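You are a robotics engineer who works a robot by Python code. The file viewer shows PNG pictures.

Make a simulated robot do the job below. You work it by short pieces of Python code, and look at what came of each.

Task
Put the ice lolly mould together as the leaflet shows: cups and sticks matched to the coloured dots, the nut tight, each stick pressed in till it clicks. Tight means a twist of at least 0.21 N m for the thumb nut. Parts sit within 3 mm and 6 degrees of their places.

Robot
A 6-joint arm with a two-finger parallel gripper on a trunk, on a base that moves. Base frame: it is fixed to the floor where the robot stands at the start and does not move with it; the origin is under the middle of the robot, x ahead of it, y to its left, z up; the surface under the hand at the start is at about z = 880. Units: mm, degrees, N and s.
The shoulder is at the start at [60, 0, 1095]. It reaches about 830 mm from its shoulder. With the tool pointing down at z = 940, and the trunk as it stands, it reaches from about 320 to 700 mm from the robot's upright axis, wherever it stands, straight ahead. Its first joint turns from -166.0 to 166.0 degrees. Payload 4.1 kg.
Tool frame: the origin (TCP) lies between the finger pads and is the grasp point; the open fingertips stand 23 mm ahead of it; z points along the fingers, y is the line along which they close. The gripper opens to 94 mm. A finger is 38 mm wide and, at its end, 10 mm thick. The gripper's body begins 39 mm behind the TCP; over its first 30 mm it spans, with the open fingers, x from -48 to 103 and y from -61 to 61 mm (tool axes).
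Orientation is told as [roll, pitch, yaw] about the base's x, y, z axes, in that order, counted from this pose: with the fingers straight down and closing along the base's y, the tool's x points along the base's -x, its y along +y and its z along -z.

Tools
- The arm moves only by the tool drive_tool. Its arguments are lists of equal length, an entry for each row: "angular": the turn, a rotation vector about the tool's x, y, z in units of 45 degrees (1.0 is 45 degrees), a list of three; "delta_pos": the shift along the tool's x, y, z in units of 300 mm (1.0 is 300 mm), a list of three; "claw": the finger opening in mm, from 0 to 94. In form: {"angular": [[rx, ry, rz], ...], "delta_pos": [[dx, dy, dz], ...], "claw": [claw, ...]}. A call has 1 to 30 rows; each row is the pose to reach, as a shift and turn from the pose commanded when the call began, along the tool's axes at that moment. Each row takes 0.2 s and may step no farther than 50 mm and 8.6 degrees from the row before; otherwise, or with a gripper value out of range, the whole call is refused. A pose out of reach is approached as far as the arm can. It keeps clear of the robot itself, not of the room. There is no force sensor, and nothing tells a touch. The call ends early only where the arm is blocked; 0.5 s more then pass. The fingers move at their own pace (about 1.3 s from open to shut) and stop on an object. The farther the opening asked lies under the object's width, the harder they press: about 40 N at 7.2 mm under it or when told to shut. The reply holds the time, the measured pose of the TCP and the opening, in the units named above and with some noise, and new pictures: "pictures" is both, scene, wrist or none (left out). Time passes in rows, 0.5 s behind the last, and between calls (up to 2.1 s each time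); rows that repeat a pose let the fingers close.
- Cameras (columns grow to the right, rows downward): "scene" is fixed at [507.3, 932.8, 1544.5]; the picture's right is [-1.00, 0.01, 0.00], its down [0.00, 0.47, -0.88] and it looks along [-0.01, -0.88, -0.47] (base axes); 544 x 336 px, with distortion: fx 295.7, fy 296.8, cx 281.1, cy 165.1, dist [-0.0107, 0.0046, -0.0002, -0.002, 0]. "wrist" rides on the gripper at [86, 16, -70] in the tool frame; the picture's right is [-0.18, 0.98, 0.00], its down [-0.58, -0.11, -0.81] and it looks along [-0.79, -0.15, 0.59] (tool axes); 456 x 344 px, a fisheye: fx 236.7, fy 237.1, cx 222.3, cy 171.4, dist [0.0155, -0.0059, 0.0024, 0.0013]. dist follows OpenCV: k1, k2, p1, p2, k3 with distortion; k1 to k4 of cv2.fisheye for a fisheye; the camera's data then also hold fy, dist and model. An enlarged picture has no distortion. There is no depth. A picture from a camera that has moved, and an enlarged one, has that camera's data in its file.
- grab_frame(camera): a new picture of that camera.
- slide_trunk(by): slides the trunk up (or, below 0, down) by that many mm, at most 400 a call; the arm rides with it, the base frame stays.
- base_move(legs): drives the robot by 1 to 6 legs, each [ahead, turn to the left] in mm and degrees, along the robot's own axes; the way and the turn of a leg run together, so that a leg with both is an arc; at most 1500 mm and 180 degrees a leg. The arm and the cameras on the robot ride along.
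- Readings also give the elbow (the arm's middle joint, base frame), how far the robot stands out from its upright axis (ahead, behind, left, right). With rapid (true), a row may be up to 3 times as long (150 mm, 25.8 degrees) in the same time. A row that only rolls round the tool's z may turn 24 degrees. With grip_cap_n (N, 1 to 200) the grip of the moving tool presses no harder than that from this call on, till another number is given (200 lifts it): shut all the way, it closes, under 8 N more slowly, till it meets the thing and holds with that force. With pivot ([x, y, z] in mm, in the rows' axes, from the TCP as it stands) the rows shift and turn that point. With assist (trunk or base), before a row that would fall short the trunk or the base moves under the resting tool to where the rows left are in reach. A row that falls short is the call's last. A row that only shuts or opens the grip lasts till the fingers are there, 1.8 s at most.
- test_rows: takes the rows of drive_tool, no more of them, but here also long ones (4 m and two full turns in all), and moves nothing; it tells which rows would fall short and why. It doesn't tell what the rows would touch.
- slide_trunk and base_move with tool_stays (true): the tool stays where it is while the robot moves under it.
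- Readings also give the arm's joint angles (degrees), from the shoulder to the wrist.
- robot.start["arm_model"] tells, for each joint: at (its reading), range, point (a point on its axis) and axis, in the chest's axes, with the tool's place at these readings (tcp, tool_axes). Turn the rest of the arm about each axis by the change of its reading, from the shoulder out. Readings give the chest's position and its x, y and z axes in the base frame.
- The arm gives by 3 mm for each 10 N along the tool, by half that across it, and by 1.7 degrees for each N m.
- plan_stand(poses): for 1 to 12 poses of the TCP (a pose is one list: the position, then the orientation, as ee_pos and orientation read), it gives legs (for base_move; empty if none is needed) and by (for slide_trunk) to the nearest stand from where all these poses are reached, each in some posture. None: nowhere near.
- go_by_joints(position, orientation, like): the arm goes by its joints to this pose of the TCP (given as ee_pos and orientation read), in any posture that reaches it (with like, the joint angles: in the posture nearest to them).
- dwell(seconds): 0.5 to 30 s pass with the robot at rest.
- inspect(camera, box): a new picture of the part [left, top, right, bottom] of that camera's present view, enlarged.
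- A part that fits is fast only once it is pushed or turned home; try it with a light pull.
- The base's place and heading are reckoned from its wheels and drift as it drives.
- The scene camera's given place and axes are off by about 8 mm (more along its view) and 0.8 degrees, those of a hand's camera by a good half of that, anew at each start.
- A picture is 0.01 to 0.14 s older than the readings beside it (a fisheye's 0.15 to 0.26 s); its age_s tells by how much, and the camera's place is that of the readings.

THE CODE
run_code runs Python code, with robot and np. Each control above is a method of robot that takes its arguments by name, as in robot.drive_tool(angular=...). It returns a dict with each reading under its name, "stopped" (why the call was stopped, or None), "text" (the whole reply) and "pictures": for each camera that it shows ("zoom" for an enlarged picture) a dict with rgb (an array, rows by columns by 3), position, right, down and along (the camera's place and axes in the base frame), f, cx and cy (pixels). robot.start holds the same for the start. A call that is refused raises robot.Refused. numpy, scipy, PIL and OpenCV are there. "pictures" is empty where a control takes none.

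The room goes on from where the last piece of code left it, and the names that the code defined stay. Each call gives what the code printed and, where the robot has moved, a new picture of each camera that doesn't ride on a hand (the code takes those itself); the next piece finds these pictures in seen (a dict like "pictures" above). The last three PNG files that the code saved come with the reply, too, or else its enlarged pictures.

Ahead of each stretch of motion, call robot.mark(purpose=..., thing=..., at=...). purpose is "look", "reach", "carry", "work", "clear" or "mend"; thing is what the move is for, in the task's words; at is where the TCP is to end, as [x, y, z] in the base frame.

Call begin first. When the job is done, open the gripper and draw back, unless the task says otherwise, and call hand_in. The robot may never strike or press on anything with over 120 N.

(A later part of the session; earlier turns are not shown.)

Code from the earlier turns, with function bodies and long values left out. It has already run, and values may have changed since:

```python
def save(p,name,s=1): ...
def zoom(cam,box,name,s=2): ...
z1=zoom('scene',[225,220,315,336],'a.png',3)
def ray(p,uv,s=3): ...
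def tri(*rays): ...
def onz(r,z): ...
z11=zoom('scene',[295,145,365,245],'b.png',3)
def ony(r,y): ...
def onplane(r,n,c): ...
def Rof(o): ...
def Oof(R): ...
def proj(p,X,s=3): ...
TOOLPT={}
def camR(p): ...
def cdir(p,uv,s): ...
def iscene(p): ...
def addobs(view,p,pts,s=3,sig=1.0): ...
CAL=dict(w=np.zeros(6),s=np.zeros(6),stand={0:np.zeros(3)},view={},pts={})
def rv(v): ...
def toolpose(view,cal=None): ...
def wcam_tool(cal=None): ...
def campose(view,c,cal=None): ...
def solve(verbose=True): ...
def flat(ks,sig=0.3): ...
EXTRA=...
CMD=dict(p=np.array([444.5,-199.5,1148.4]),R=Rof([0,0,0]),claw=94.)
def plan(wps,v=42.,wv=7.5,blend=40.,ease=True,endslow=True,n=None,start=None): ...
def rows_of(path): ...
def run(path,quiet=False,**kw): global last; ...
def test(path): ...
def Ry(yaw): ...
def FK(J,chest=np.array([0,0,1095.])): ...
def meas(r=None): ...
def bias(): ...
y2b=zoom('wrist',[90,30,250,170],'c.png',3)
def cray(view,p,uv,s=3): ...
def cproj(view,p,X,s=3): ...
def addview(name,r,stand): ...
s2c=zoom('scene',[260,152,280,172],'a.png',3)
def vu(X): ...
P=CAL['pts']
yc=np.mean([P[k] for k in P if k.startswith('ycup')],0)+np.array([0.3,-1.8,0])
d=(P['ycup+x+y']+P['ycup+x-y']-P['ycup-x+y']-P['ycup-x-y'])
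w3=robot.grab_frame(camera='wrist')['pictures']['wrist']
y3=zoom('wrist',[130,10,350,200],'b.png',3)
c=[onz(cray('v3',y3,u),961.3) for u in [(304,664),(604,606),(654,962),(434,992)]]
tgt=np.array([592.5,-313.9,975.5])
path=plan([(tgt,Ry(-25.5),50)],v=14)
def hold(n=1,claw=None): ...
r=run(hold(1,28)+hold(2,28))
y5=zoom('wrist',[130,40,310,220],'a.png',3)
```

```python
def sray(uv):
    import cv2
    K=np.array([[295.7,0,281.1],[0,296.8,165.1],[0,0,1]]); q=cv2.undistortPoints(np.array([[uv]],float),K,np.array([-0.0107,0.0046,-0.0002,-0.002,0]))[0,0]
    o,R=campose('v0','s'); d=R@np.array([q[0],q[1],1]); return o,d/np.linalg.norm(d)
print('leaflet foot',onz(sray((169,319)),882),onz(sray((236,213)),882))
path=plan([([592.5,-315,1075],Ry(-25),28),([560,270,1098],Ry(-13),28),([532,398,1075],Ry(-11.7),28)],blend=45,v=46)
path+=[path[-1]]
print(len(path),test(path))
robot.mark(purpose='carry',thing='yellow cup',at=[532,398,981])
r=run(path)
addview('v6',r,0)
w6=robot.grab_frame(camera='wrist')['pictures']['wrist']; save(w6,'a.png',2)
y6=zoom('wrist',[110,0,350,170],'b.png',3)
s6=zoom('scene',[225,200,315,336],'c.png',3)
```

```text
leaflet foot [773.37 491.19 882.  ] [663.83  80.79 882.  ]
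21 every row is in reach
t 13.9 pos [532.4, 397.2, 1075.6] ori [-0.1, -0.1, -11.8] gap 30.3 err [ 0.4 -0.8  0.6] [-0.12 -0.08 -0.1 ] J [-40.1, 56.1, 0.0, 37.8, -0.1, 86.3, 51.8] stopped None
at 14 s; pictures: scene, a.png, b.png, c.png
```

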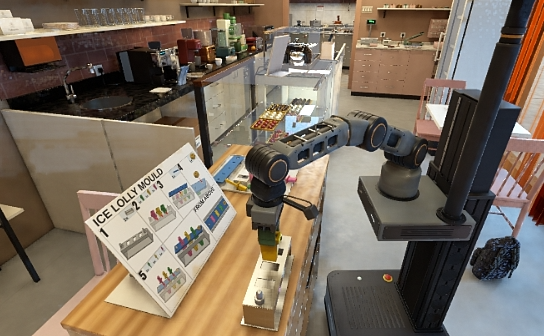

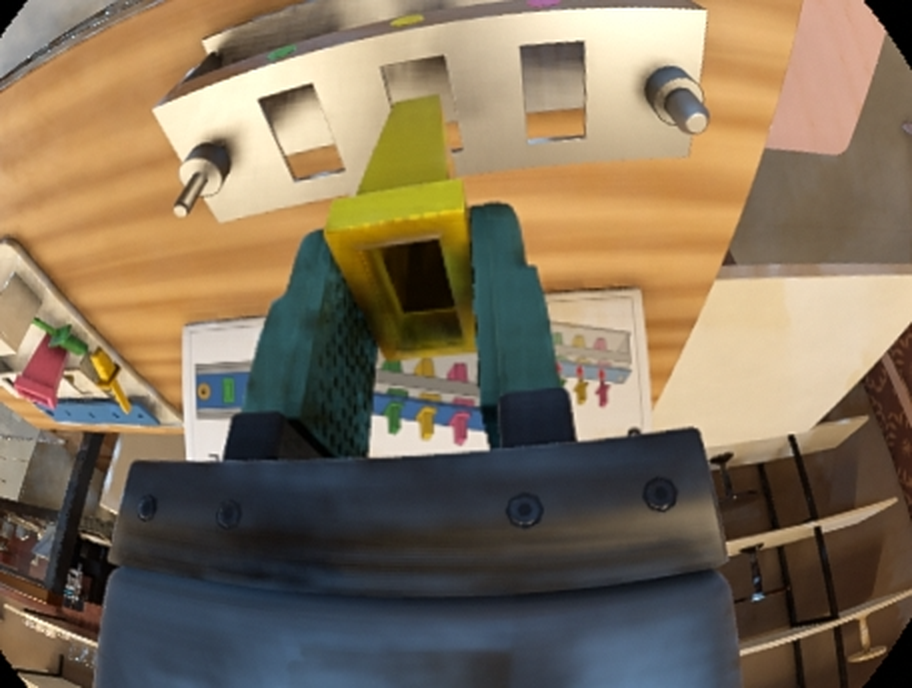

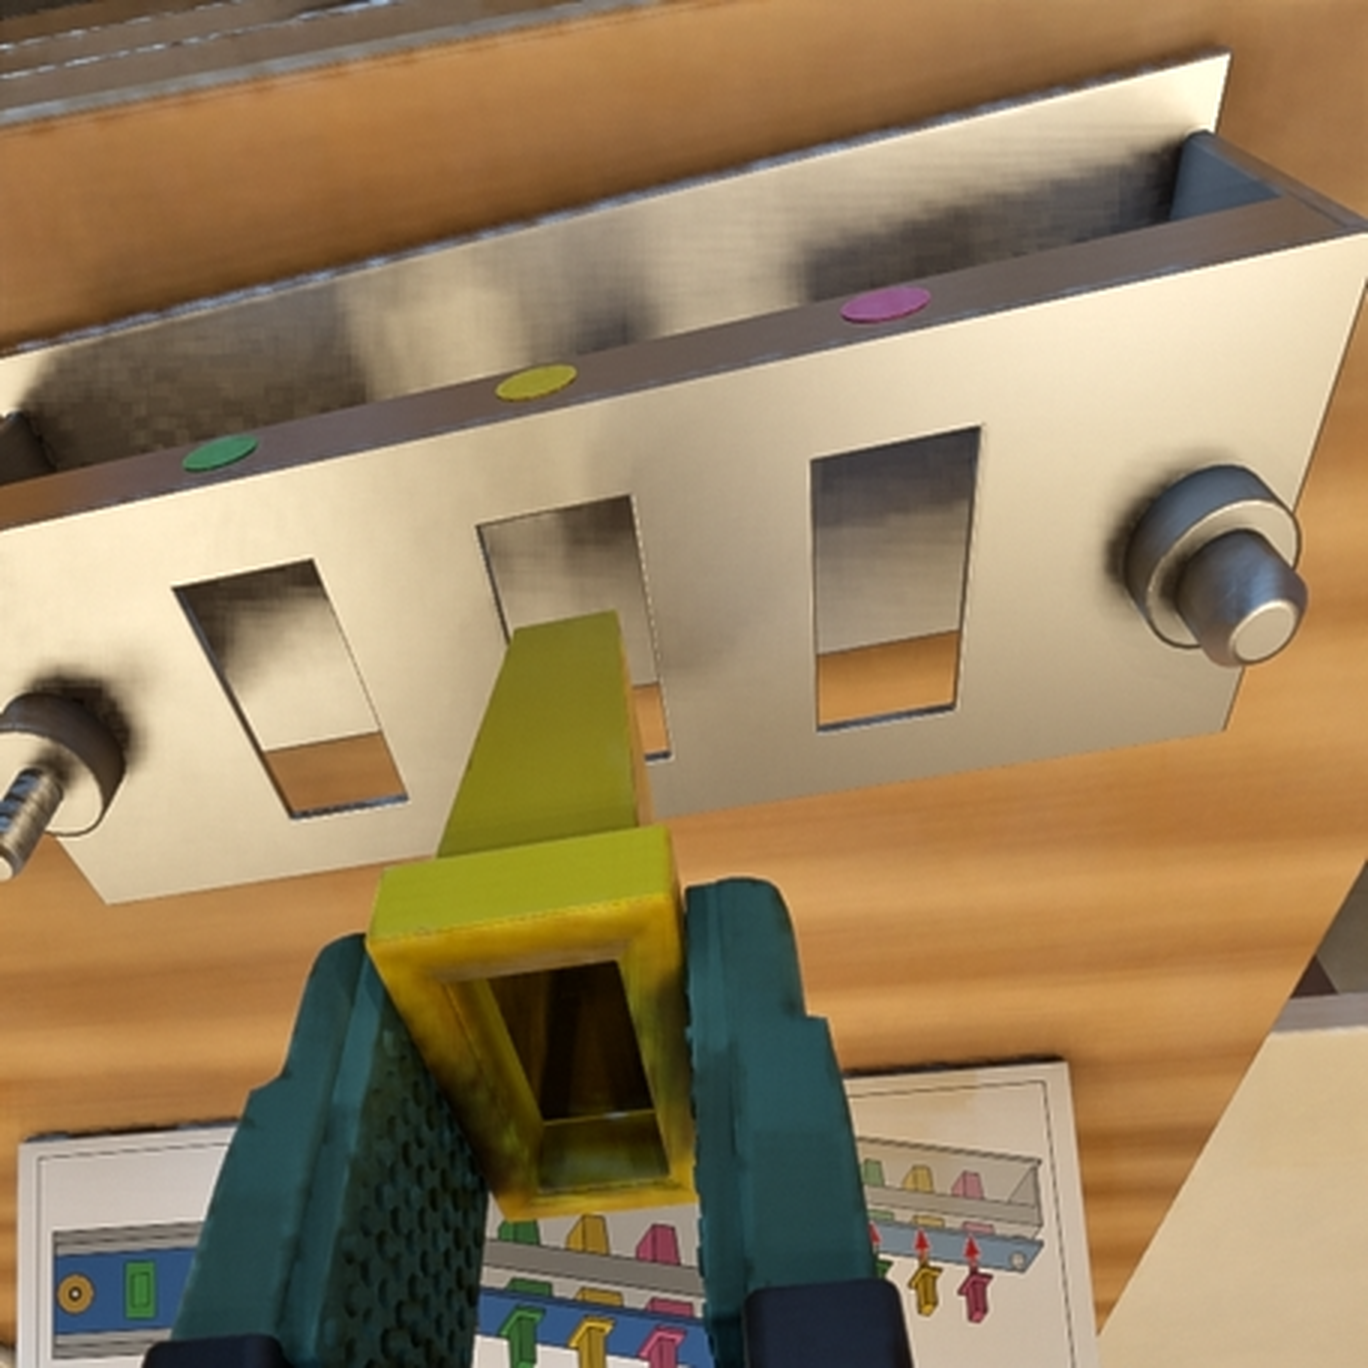

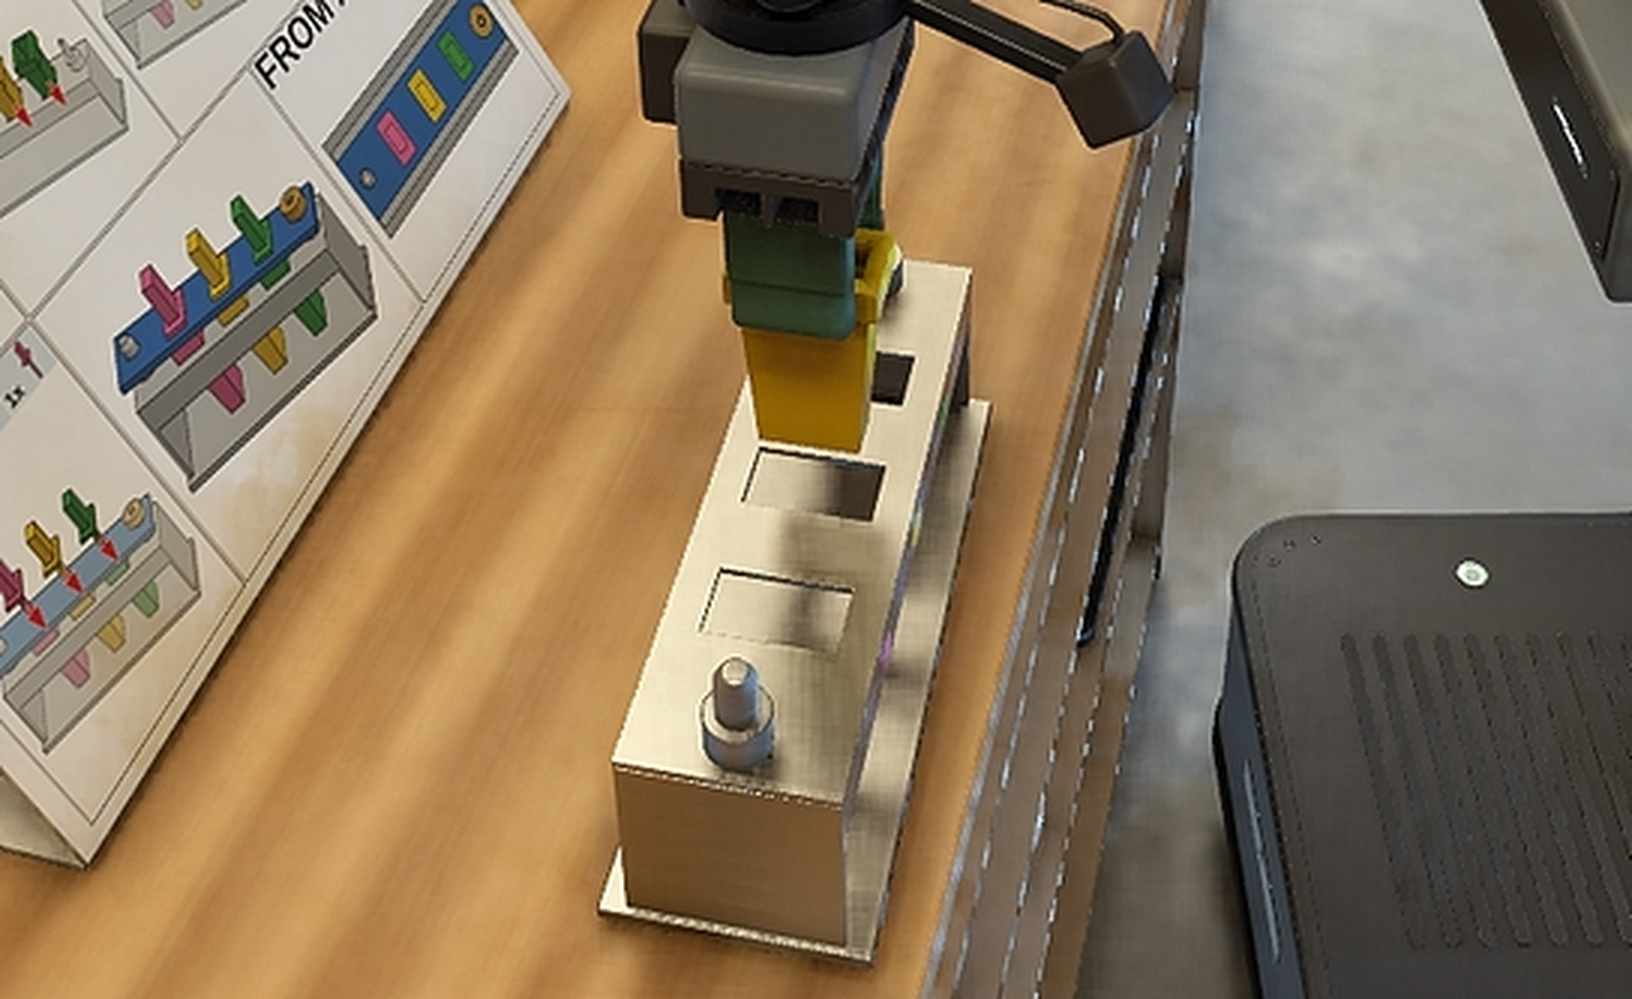

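```python
addobs('v0',z1,{'rg+-':(791,227),'rg--':(932,246),'rg-+':(918,303),'rg++':(772,284),'ry+-':(749,353),'ry--':(897,374),'ry-+':(882,440),'ry++':(728,416),'rp+-':(703,495),'rp--':(859,519),'rp-+':(839,594),'rp++':(678,569),
 'rt+-':(790,116),'rt--':(998,143),'rt-+':(846,768),'rt++':(579,720),'stud':(884,72),'pin':(722,614),'rb-+':(882,953)},sig=1.2)
addobs('v6',y6,{'rg--':(172,588),'rg-+':(314,559),'rg++':(410,800),'rg+-':(291,819),'ry--':(475,525),'ry-+':(632,494),'ry++':(672,757),'rp--':(811,459),'rp-+':(982,425),'rp++':(956,709),'rp+-':(817,732),'rt+-':(107,904),'rt++':(1226,730),'pin':(1263,631),'rb-+':(1230,53)},sig=1.2)
g=30.3/2+.6
TOOLPT.update({'6fo+':((19,g+6.6,23),(.5,1,.5)),'6fo-':((-19,g+6.6,23),(.5,1,.5)),'6fR+':((18.7,g,22.9),(.5,.5,.5))})
addobs('v6',s6,{'6fo+':(853,340),'6fo-':(734,324)},sig=2); addobs('v6',y6,{'6fR+':(685,887)},sig=2)
EXTRA.append(flat([k+a for k in('rg','ry','rp','rt') for a in ('++','+-','-+','--')],.2))
y6b=zoom('wrist',[70,40,140,120],'a.png',2)
y6c=zoom('wrist',[305,15,370,80],'b.png',2)
solve(); P=CAL['pts']
for k in P:
    if k[0]=='r' or k in('pin','stud'): print(k,P[k])
for h in('rg','ry','rp','rt'): print(h,np.mean([P[h+a] for a in ('++','+-','-+','--')],0))
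print('edge',[onz(cray('v6',y6,u),880) for u in [(0,135),(700,5)]],[onz(cray('v0',z11,u),880) for u in [(808,98),(585,995)]])
```

```text
w [-0.34  5.72  4.91] [-0.26  0.6  -0.37] +- [0.52 0.53 0.63] [0.2  0.2  0.14] 
s [1.23 2.95 0.49] [-0.56  0.12  0.06] +- [2.12 2.29 3.63] rms 0.39
stands {0: (array([0., 0.]), np.float64(0.0))}
worst [('v0', 'w', 'tb_-x-y', np.float64(1.3)), ('v1', 's', '1fo-', np.float64(1.1)), ('v0', 's', 'lb_h1_-x+y', np.float64(1.0)), ('v0', 's', 'tb_-x-y', np.float64(1.0)), ('v0', 'w', 'tb_+x-y', np.float64(0.9)), ('v1', 'w', 'tb_-x-y', np.float64(0.9))]
pin [552.65 496.3  989.56]
rb-+ [512.48 521.81 887.16]
rg++ [545.97 350.49 958.21]
rg+- [540.62 325.26 958.21]
rg-+ [501.   359.67 958.24]
rg-- [495.83 334.44 958.22]
rp++ [567.9  456.54 958.2 ]
rp+- [562.59 431.18 958.2 ]
rp-+ [523.47 465.68 958.23]
rp-- [518.13 440.47 958.22]
rt++ [590.93 503.9  958.27]
rt+- [542.94 273.12 958.22]
rt-+ [520.93 517.91 958.22]
rt-- [472.97 287.31 958.22]
ry++ [557.01 403.32 958.22]
ry+- [552.1  378.81 958.22]
ry-+ [512.04 412.73 958.23]
ry-- [506.8  387.31 958.21]
stud [511.3  208.49 921.6 ]
rg [520.85 342.46 958.22]
ry [531.99 395.54 958.22]
rp [543.02 448.47 958.21]
rt [531.94 395.56 958.23]
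edge [array([441.94, 317.04, 880.  ]), array([474.81, 440.25, 880.  ])] [array([ 253.91, -391.43,  880.  ]), array([420.51, 238.65, 880.  ])]
at 14 s; pictures: a.png, b.png
```

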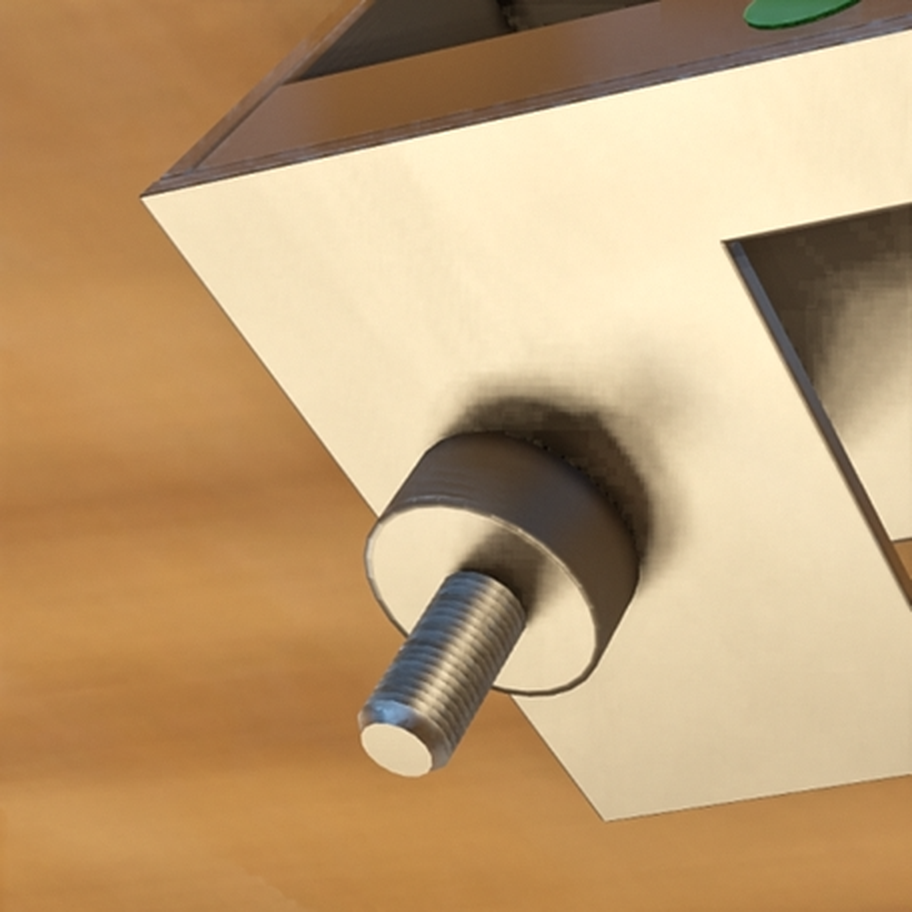

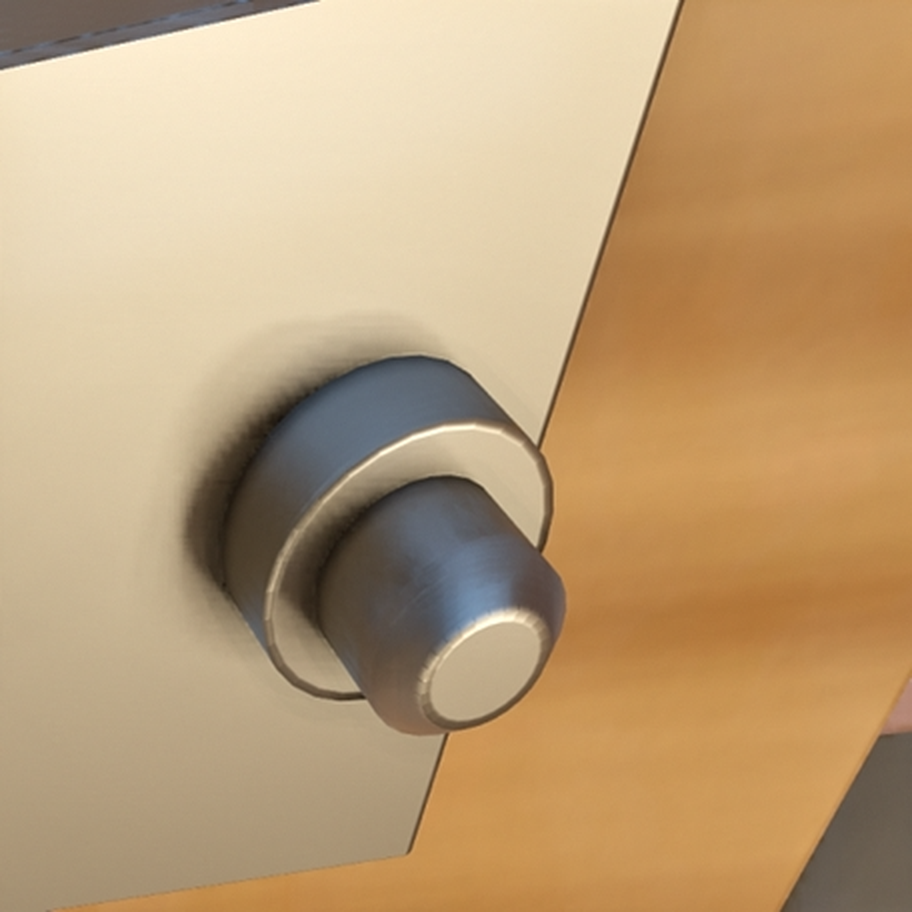

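```python
addobs('v6',y6b,{'stud':(397,750),'rt--':(141,197),'rt+-':(605,821),'rg--':(722,241)},2,sig=2)
addobs('v6',y6c,{'pin':(485,669),'rt++':(411,853)},2,sig=2)
del CAL['pts']['stud']
solve(); P=CAL['pts']; print(P['stud'],P['pin'])
tgt=np.array([532.5,396.0,985.5])
path=plan([(tgt+[0,0,60],Ry(-11.7),28),(tgt,Ry(-11.7),28)],v=18); path+=[path[-1]]
r=run(path)
addview('v7',r,0)
y7=zoom('wrist',[110,20,350,200],'a.png',2)
s7=zoom('scene',[235,225,305,320],'b.png',3)
```

```text
w [-0.37  5.7   4.94] [-0.26  0.6  -0.38] +- [0.52 0.51 0.63] [0.2  0.19 0.13] 
s [1.2  2.79 0.67] [-0.57  0.12  0.06] +- [2.12 2.25 3.62] rms 0.4
stands {0: (array([0., 0.]), np.float64(0.0))}
worst [('v0', 'w', 'tb_-x-y', np.float64(1.3)), ('v1', 's', '1fo-', np.float64(1.1)), ('v0', 's', 'tb_-x-y', np.float64(1.1)), ('v0', 's', 'lb_h1_-x+y', np.float64(1.0)), ('v0', 's', 'rt++', np.float64(1.0)), ('v0', 'w', 'tb_+x-y', np.float64(0.9))]
[510.97 294.14 995.27] [552.62 496.38 989.85]
t 15.6 pos [531.8, 395.6, 985.6] ori [-0.1, -0.1, -11.8] gap 30.3 err [-0.7 -0.4  0.1] [-0.12 -0.08 -0.1 ] J [-40.0, 58.2, 0.0, 49.2, -0.1, 72.8, 51.7] stopped None
at 16 s; pictures: scene, a.png, b.png
```

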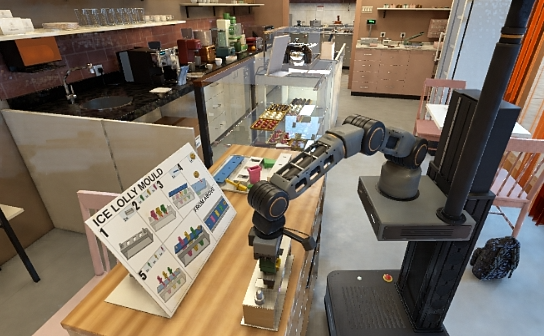

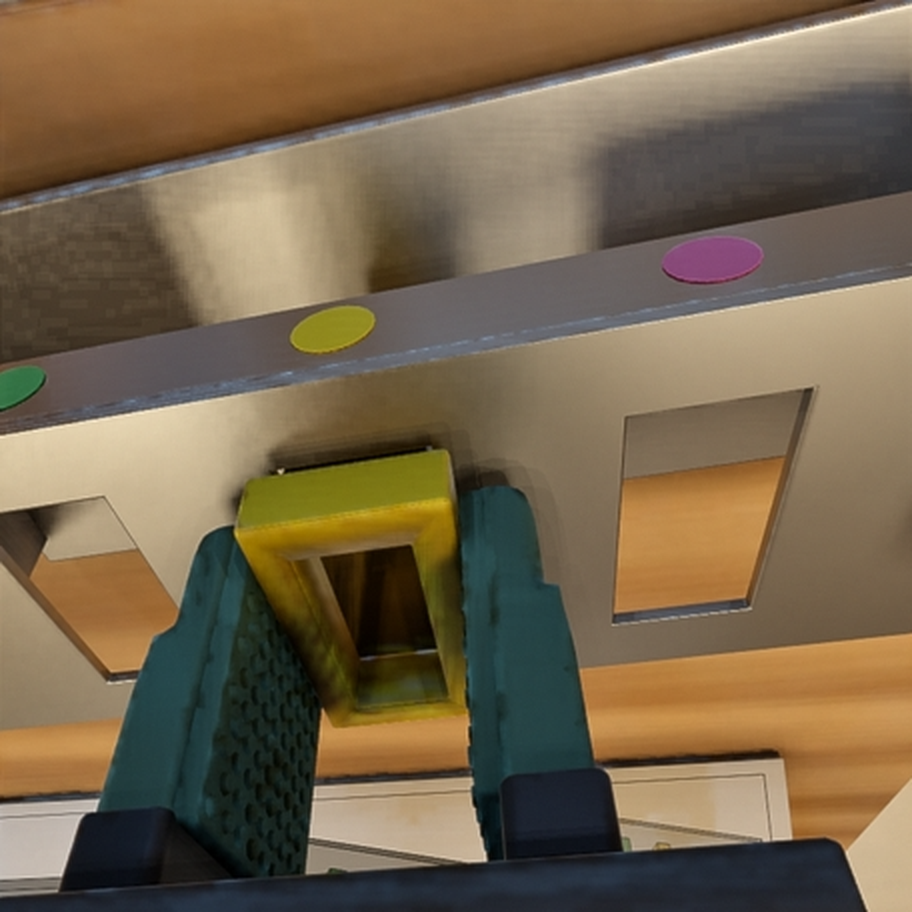

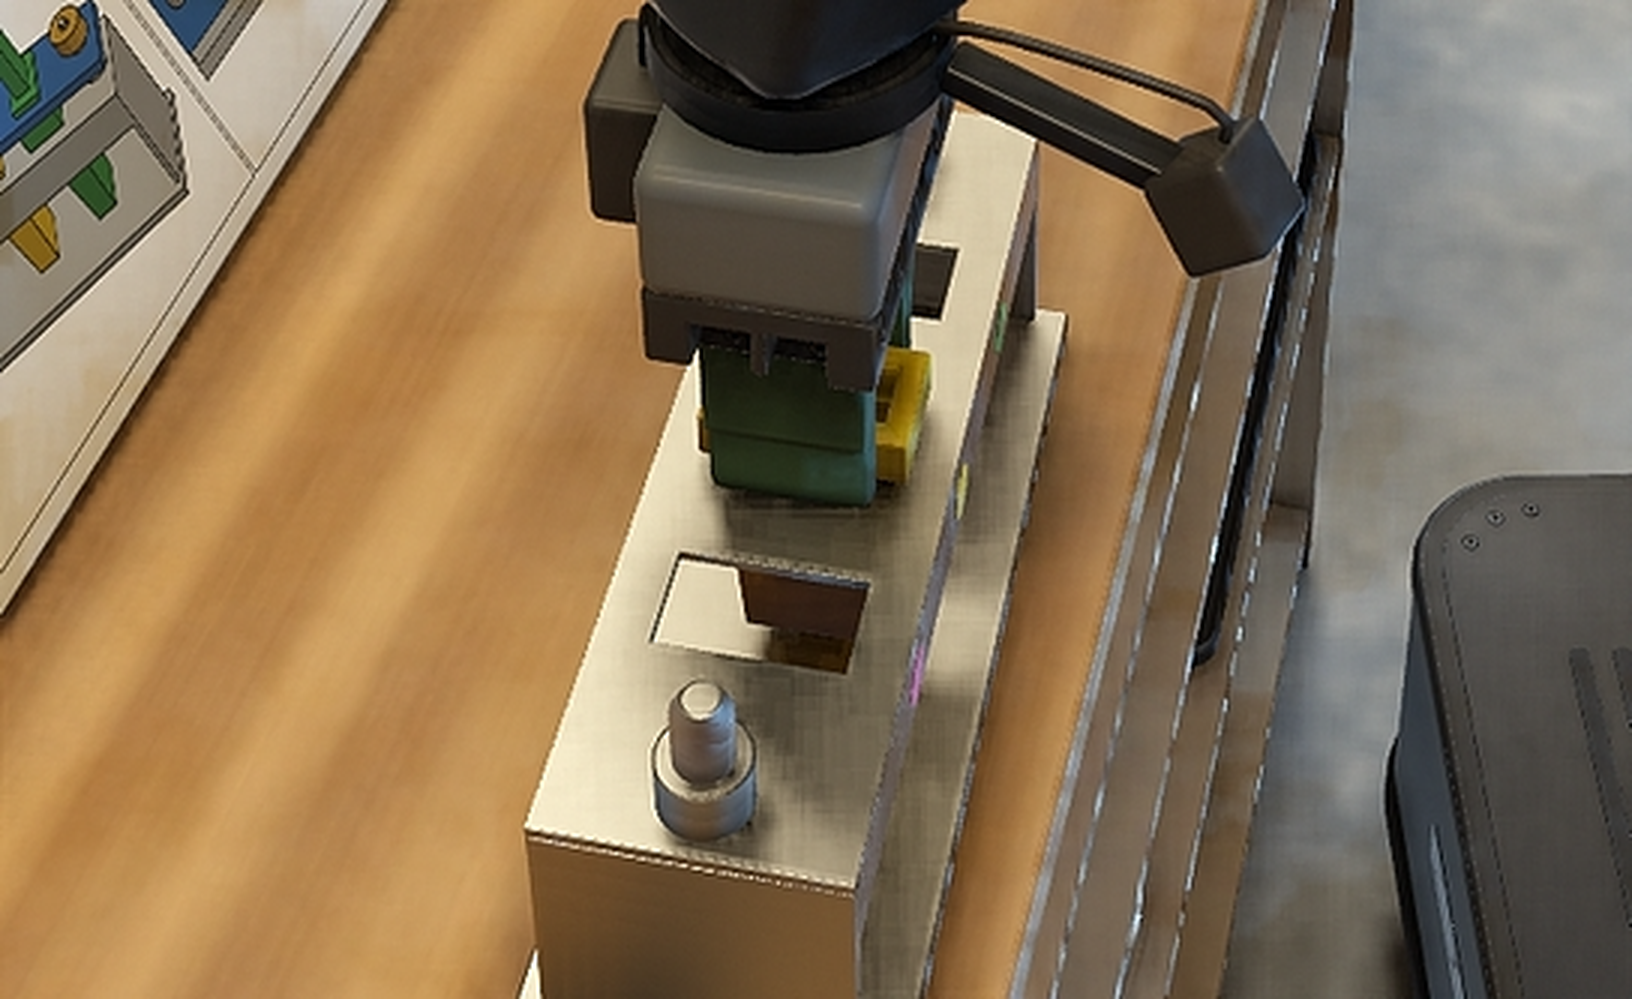

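```python
A_=tri(cray('v2',y2b,(714,1107)),cray('v3',y3,(948,75)),cray('v2',s2c,(565,540)))
B_=tri(cray('v2',y2b,(372,1222)),cray('v3',y3,(586,447)),cray('v5',y5,(746,262)),cray('v2',s2c,(513,310)))
C_=tri(cray('v2',y2b,(299,1156)),cray('v3',y3,(515,367)),cray('v5',y5,(638,146)))
print(A_,B_,C_)
e=B_[0]-A_[0]; e[2]=0; e/=np.linalg.norm(e); a_g=np.array([-e[1],e[0],0]); yawg=np.degrees(np.arctan2(a_g[1],a_g[0])); mid=(A_[0]+B_[0])/2
tg=mid-22.5*a_g; print(a_g,yawg,tg)
p0=CMD['p'].copy()
path=[(p0-[0,0,2.2],CMD['R'],28),(p0-[0,0,2.2],CMD['R'],42),(p0-[0,0,2.2],CMD['R'],42)]
robot.mark(purpose='clear',thing='yellow cup',at=[532.5,396,1045])
r=run(path)
path=plan([([532.5,396,1050],Ry(-11.7),46),([tg[0]+5,tg[1]+40,1040],Ry(yawg),66),([tg[0],tg[1],965],Ry(yawg),66)],blend=40,v=46); path+=[path[-1]]
print(len(path),test(path))
robot.mark(purpose='mend',thing='fallen green cup',at=[tg[0],tg[1],919])
r=run(path)
addview('v8',r,0)
w8=robot.grab_frame(camera='wrist')['pictures']['wrist']; save(w8,'a.png',2)
y8=zoom('wrist',[110,20,330,200],'b.png',3)
s8=zoom('scene',[235,125,305,195],'c.png',3)
```

```text
(array([ 571.81, -242.73,  915.44]), [0.9, 0.6, 0.6]) (array([ 579.23, -292.22,  915.28]), [0.9, 0.6, 0.0, 0.4]) (array([ 567.05, -293.86,  914.94]), [0.2, 0.2, 0.1])
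[0.99 0.15 0.  ] 8.52377602209803 [ 553.27 -270.81  915.36]
t 16.7 pos [532.8, 396.3, 982.3] ori [-0.1, -0.1, -11.8] gap 42.1 err [ 0.3  0.3 -1. ] [-0.12 -0.08 -0.1 ] J [-40.0, 58.6, 0.0, 48.9, -0.1, 72.6, 51.7] stopped None
20 every row is in reach
t 21.0 pos [553.5, -269.4, 964.2] ori [0.2, 0.2, 8.5] gap 66.2 err [ 0.23  1.41 -0.8 ] [ 0.17  0.23 -0.02] J [28.8, 47.4, 0.0, 72.9, 0.0, 60.0, -37.3] stopped None
at 21 s; pictures: scene, a.png, b.png, c.png
```

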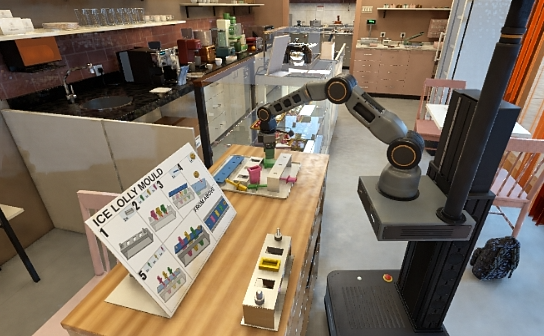

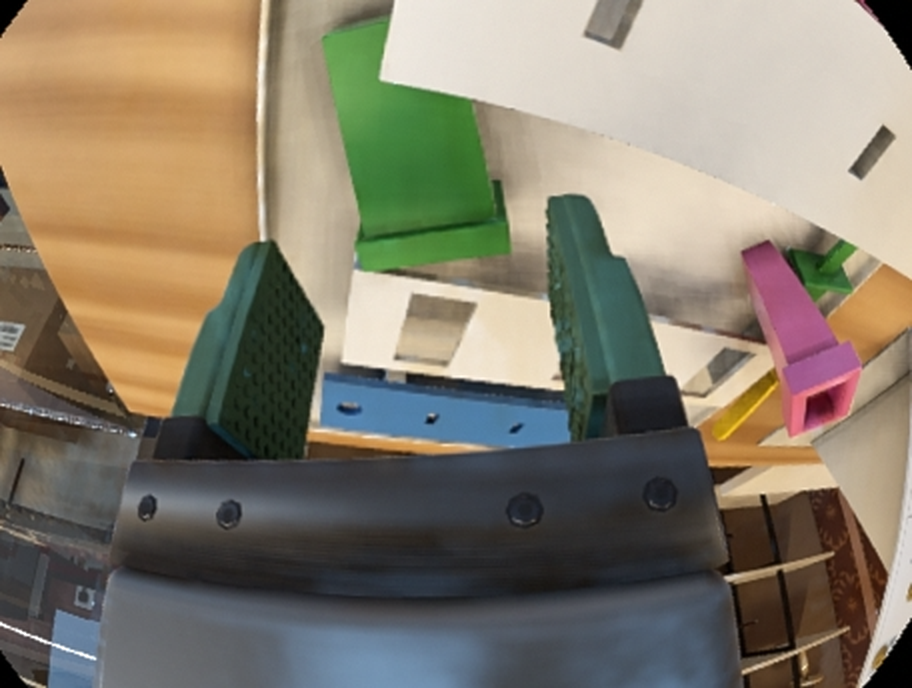

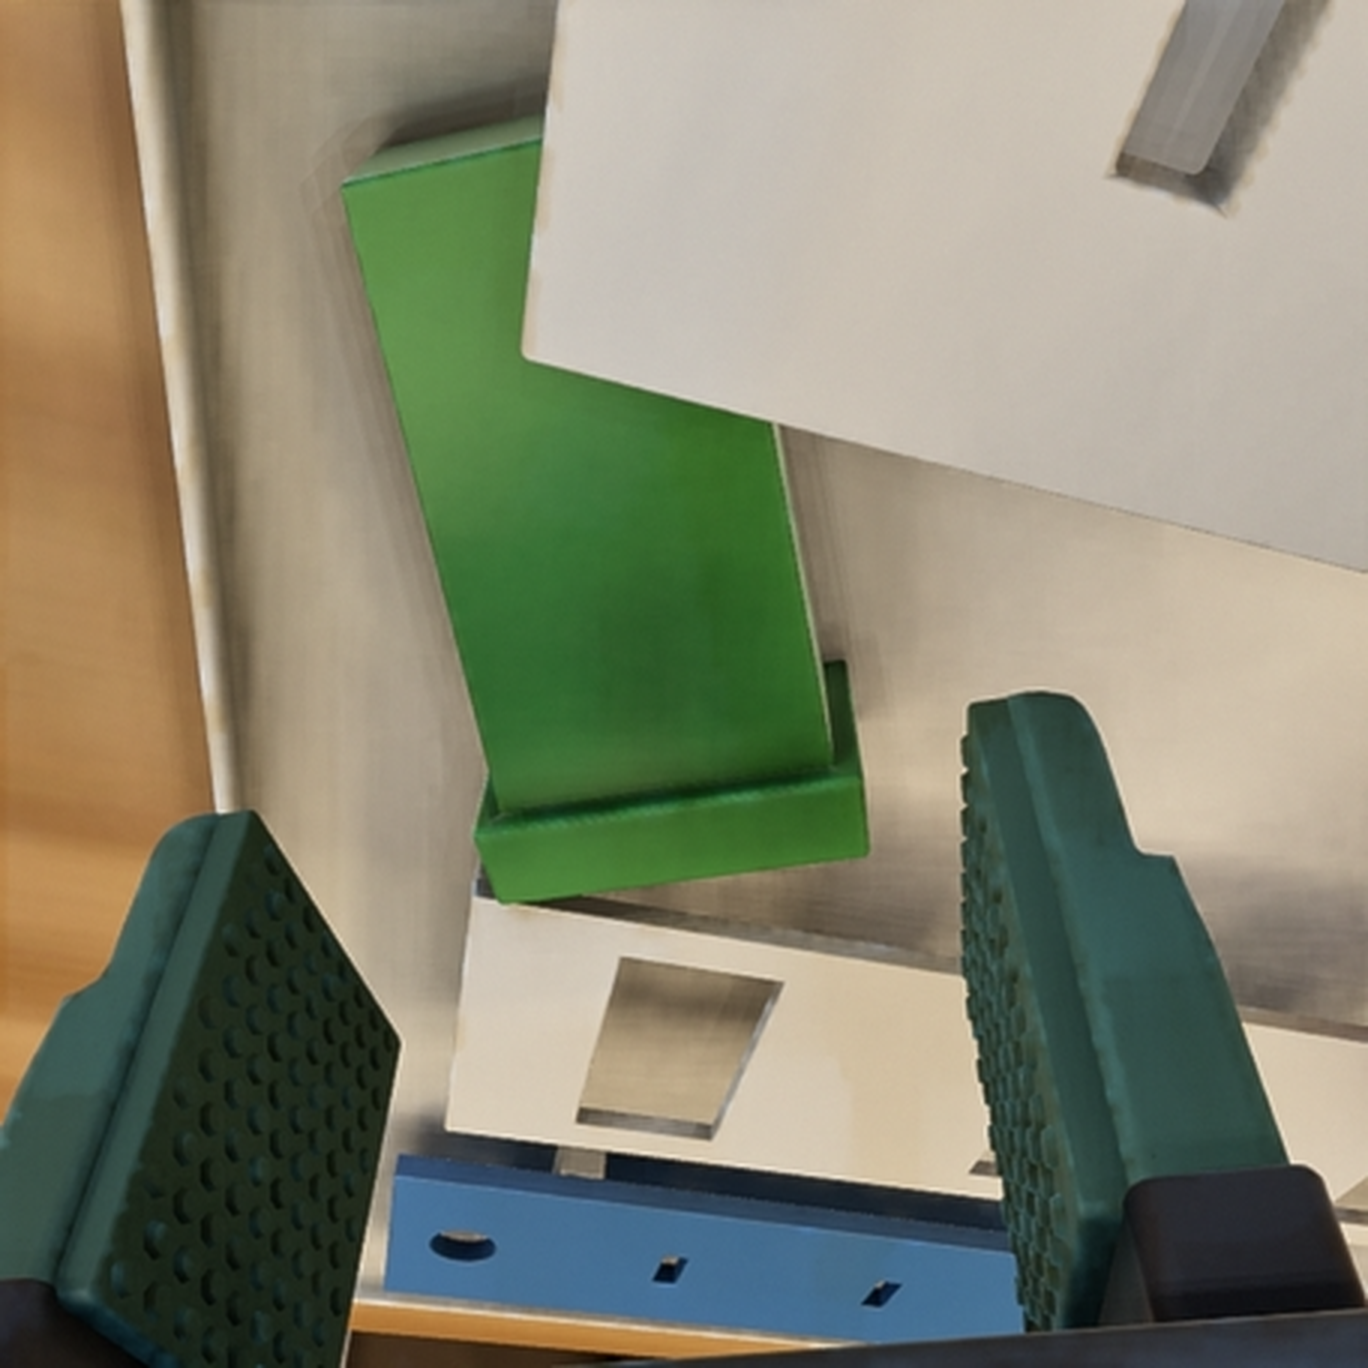

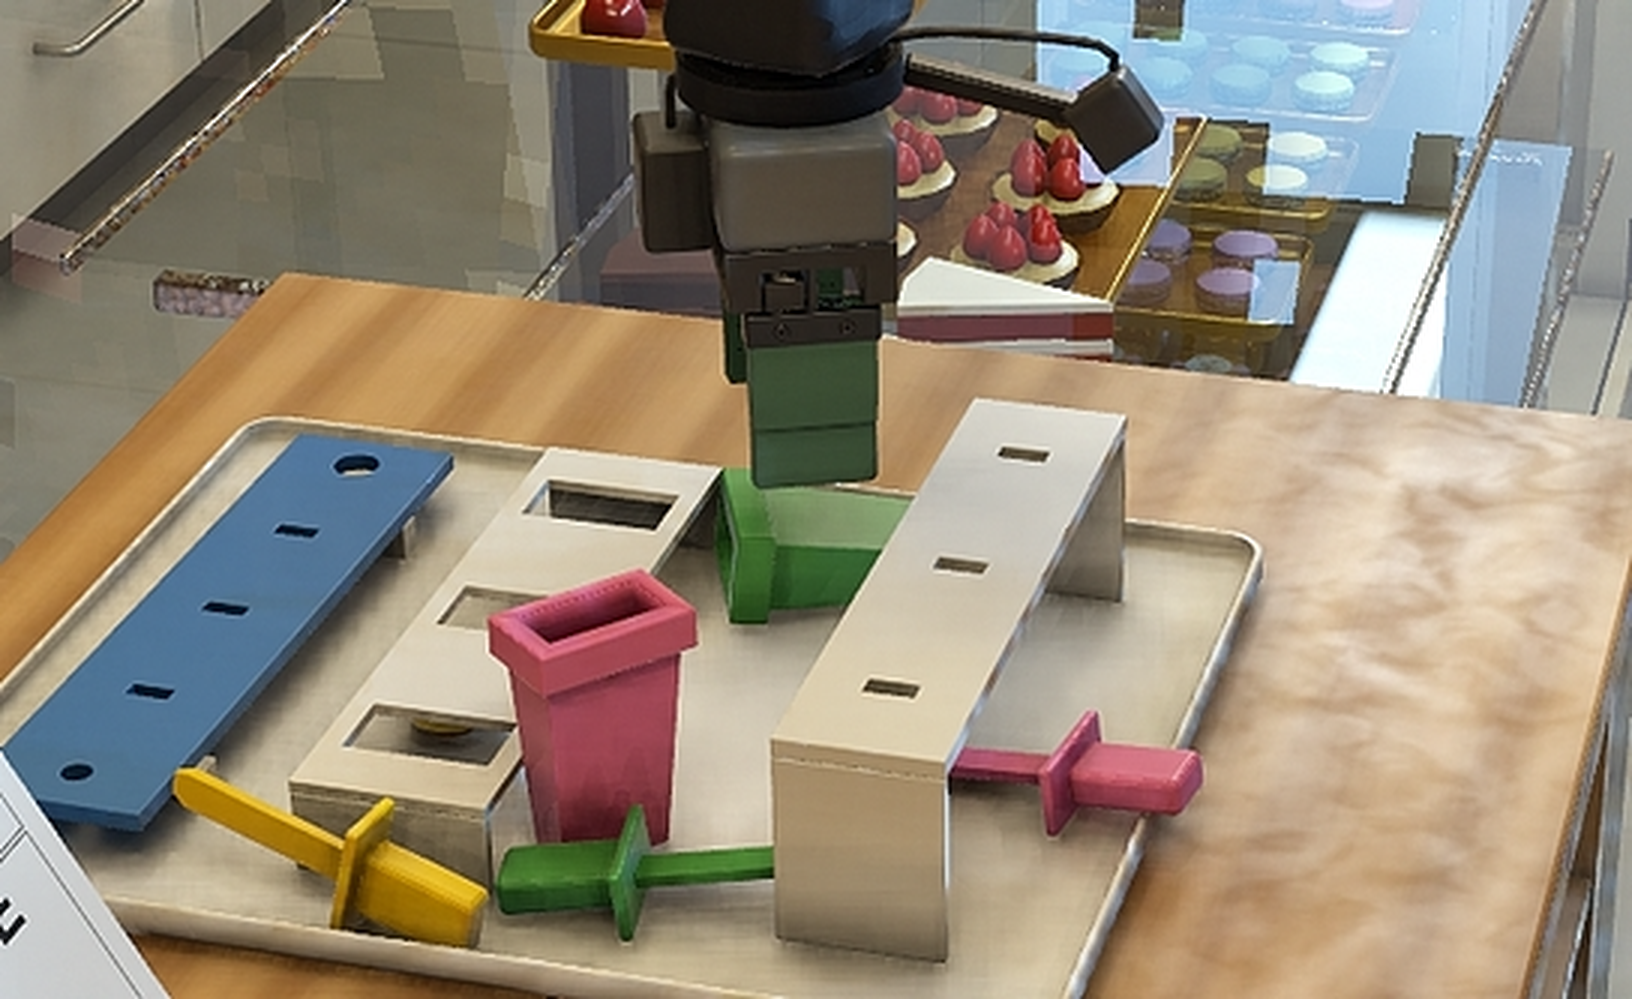

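```python
c=np.array([onz(cray('v8',y8,u),z) for u,z in [((870,856),915.3),((499,905),915.3),((473,833),914.5),((864,780),914.5)]]); print(c)
print('bottom',onz(cray('v8',y8,(343,184)),900),'bridge',onz(cray('v8',y8,(476,896)),912.7),onz(cray('v8',y8,(524,357)),948.8),'rim',[vu(onz(cray('v8',y8,(215,780)),z)) for z in (886,890,894)])
tgt=np.array([553.6,-271.2,920.0])
path=plan([(tgt,Ry(8.5),62)],v=16)
r=run(path)
addview('v9',r,0)
y9=zoom('wrist',[100,40,330,220],'a.png',2)
s9=zoom('scene',[235,125,305,195],'b.png',2)
```

```text
[[ 572.29 -241.79  915.3 ]
 [ 579.62 -292.13  915.3 ]
 [ 567.27 -293.51  914.5 ]
 [ 560.34 -243.51  914.5 ]]
bottom [ 501.92 -294.88  900.  ] bridge [ 580.35 -295.73  912.7 ] [ 497.49 -273.44  948.8 ] rim [array([ 650.56, -169.27,  886.  ]), array([ 646.89, -168.07,  890.  ]), array([ 643.23, -166.87,  894.  ])]
t 22.2 pos [555.0, -273.0, 921.3] ori [0.2, 0.2, 8.5] gap 62.4 err [ 1.4 -1.8  1.3] [ 0.17  0.23 -0.  ] J [28.9, 51.7, 0.0, 73.0, 0.0, 55.6, -37.3] stopped None
at 22 s; pictures: scene, a.png, b.png
```

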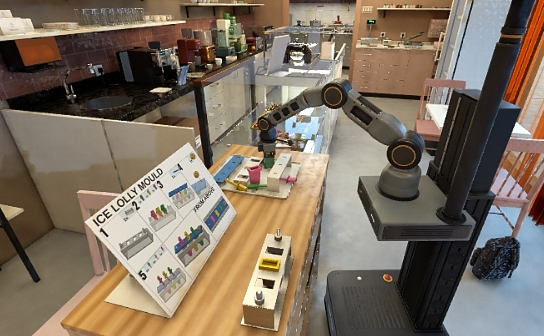

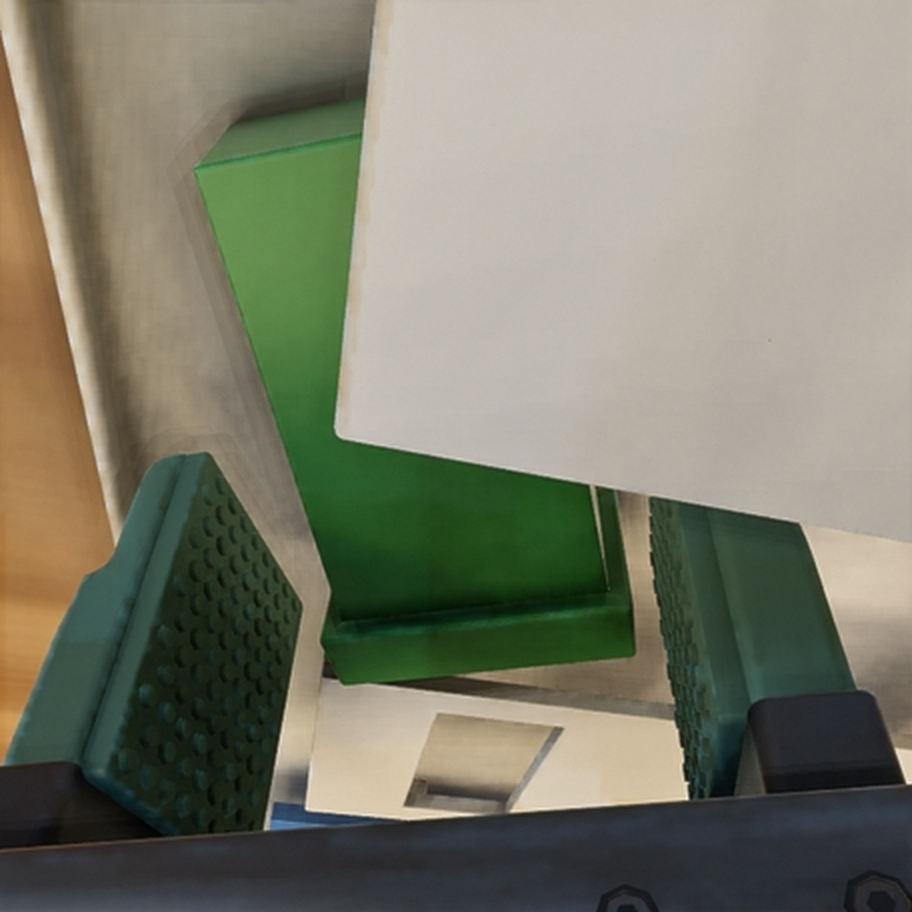

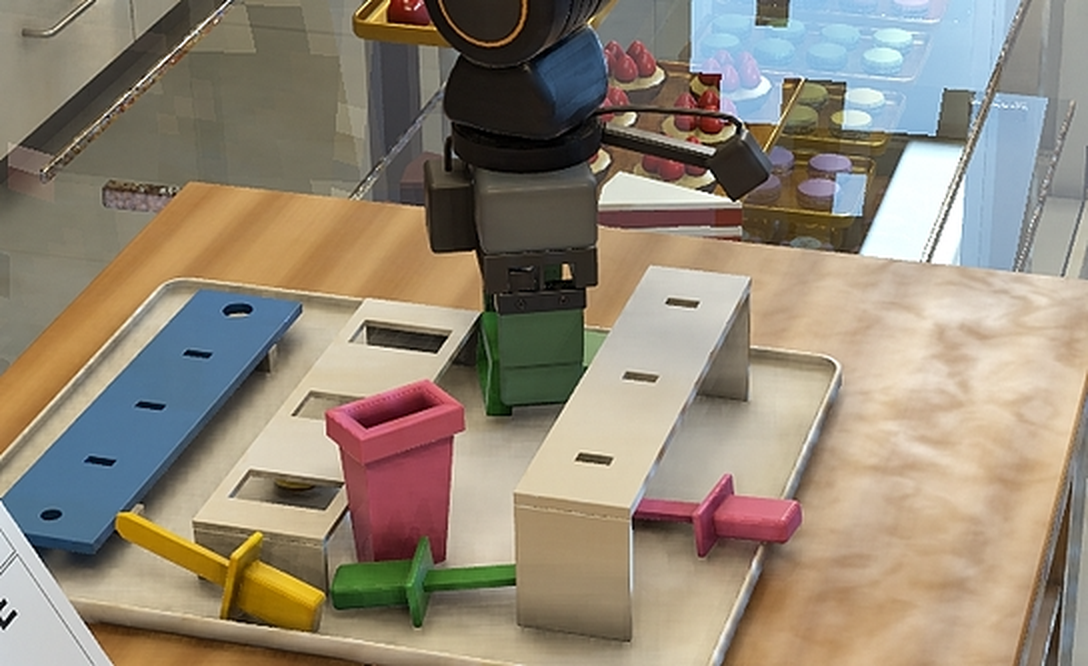

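```python
print(FK(last['joint angles'])[0])
r=run(hold(2,47))
addview('v10',r,0)
y10=zoom('wrist',[100,40,330,220],'a.png',2)
```

```text
[ 553.78 -272.59  921.22]
t 23.6 pos [555.0, -272.9, 921.4] ori [0.2, 0.2, 8.6] gap 50.8 err [ 1.4 -1.7  1.4] [0.17 0.23 0.1 ] J [28.9, 51.7, 0.0, 72.9, 0.1, 55.6, -37.5] stopped None
at 24 s; pictures: scene, a.png
```

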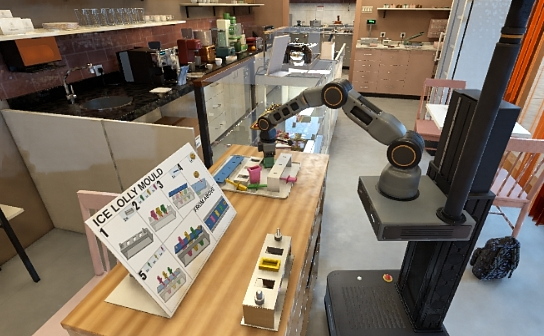

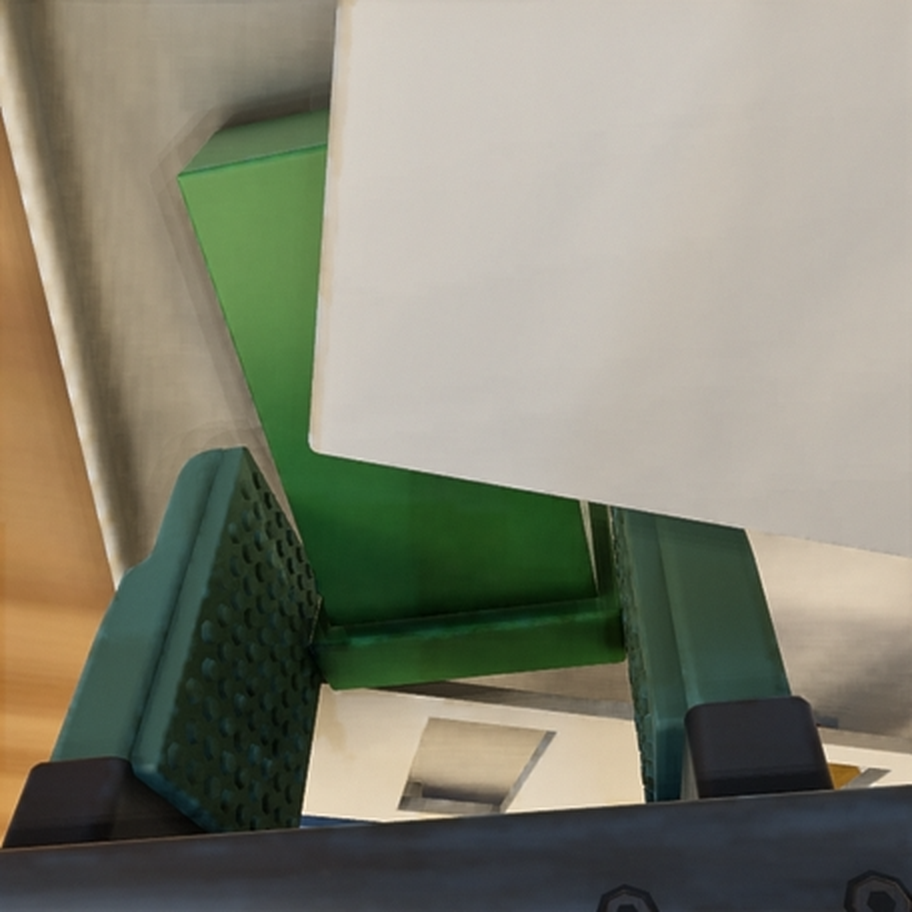

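```python
p0=CMD['p'].copy(); R_=CMD['R']
pa=plan([(p0+[1,16,3],R_,47),(p0+[1,16,34],R_,47),(p0+[18,16,39],R_,47),(p0+[18,17,75],R_,47)],blend=5,v=15,endslow=False)
S=dict(p=pa[-1][0],R=R_,claw=47)
pb=plan([(p0+[18,22,118],R_,47),([546,50,1030],Ry(74),47),([543.3,85.2,975],Ry(78.2),47),([543.3,85.2,928],Ry(78.2),47)],blend=35,v=42,start=S)
path=pa+pb+[pb[-1]]
print(len(path),test(path))
robot.mark(purpose='mend',thing='fallen green cup',at=[543.3,85.2,920])
r=run(path)
addview('v11',r,0)
y11=zoom('wrist',[100,20,330,220],'a.png',3)
s11=zoom('scene',[215,140,325,240],'b.png',3)
```

```text
24 every row is in reach
t 28.8 pos [544.3, 85.0, 927.8] ori [0.0, 0.0, 78.0] gap 50.4 err [ 1.  -0.2 -0.2] [ 0.   0.  -0.2] J [-10.0, 39.1, 0.0, 95.1, -0.1, 45.8, -68.0] stopped None
at 29 s; pictures: scene, a.png, b.png
```

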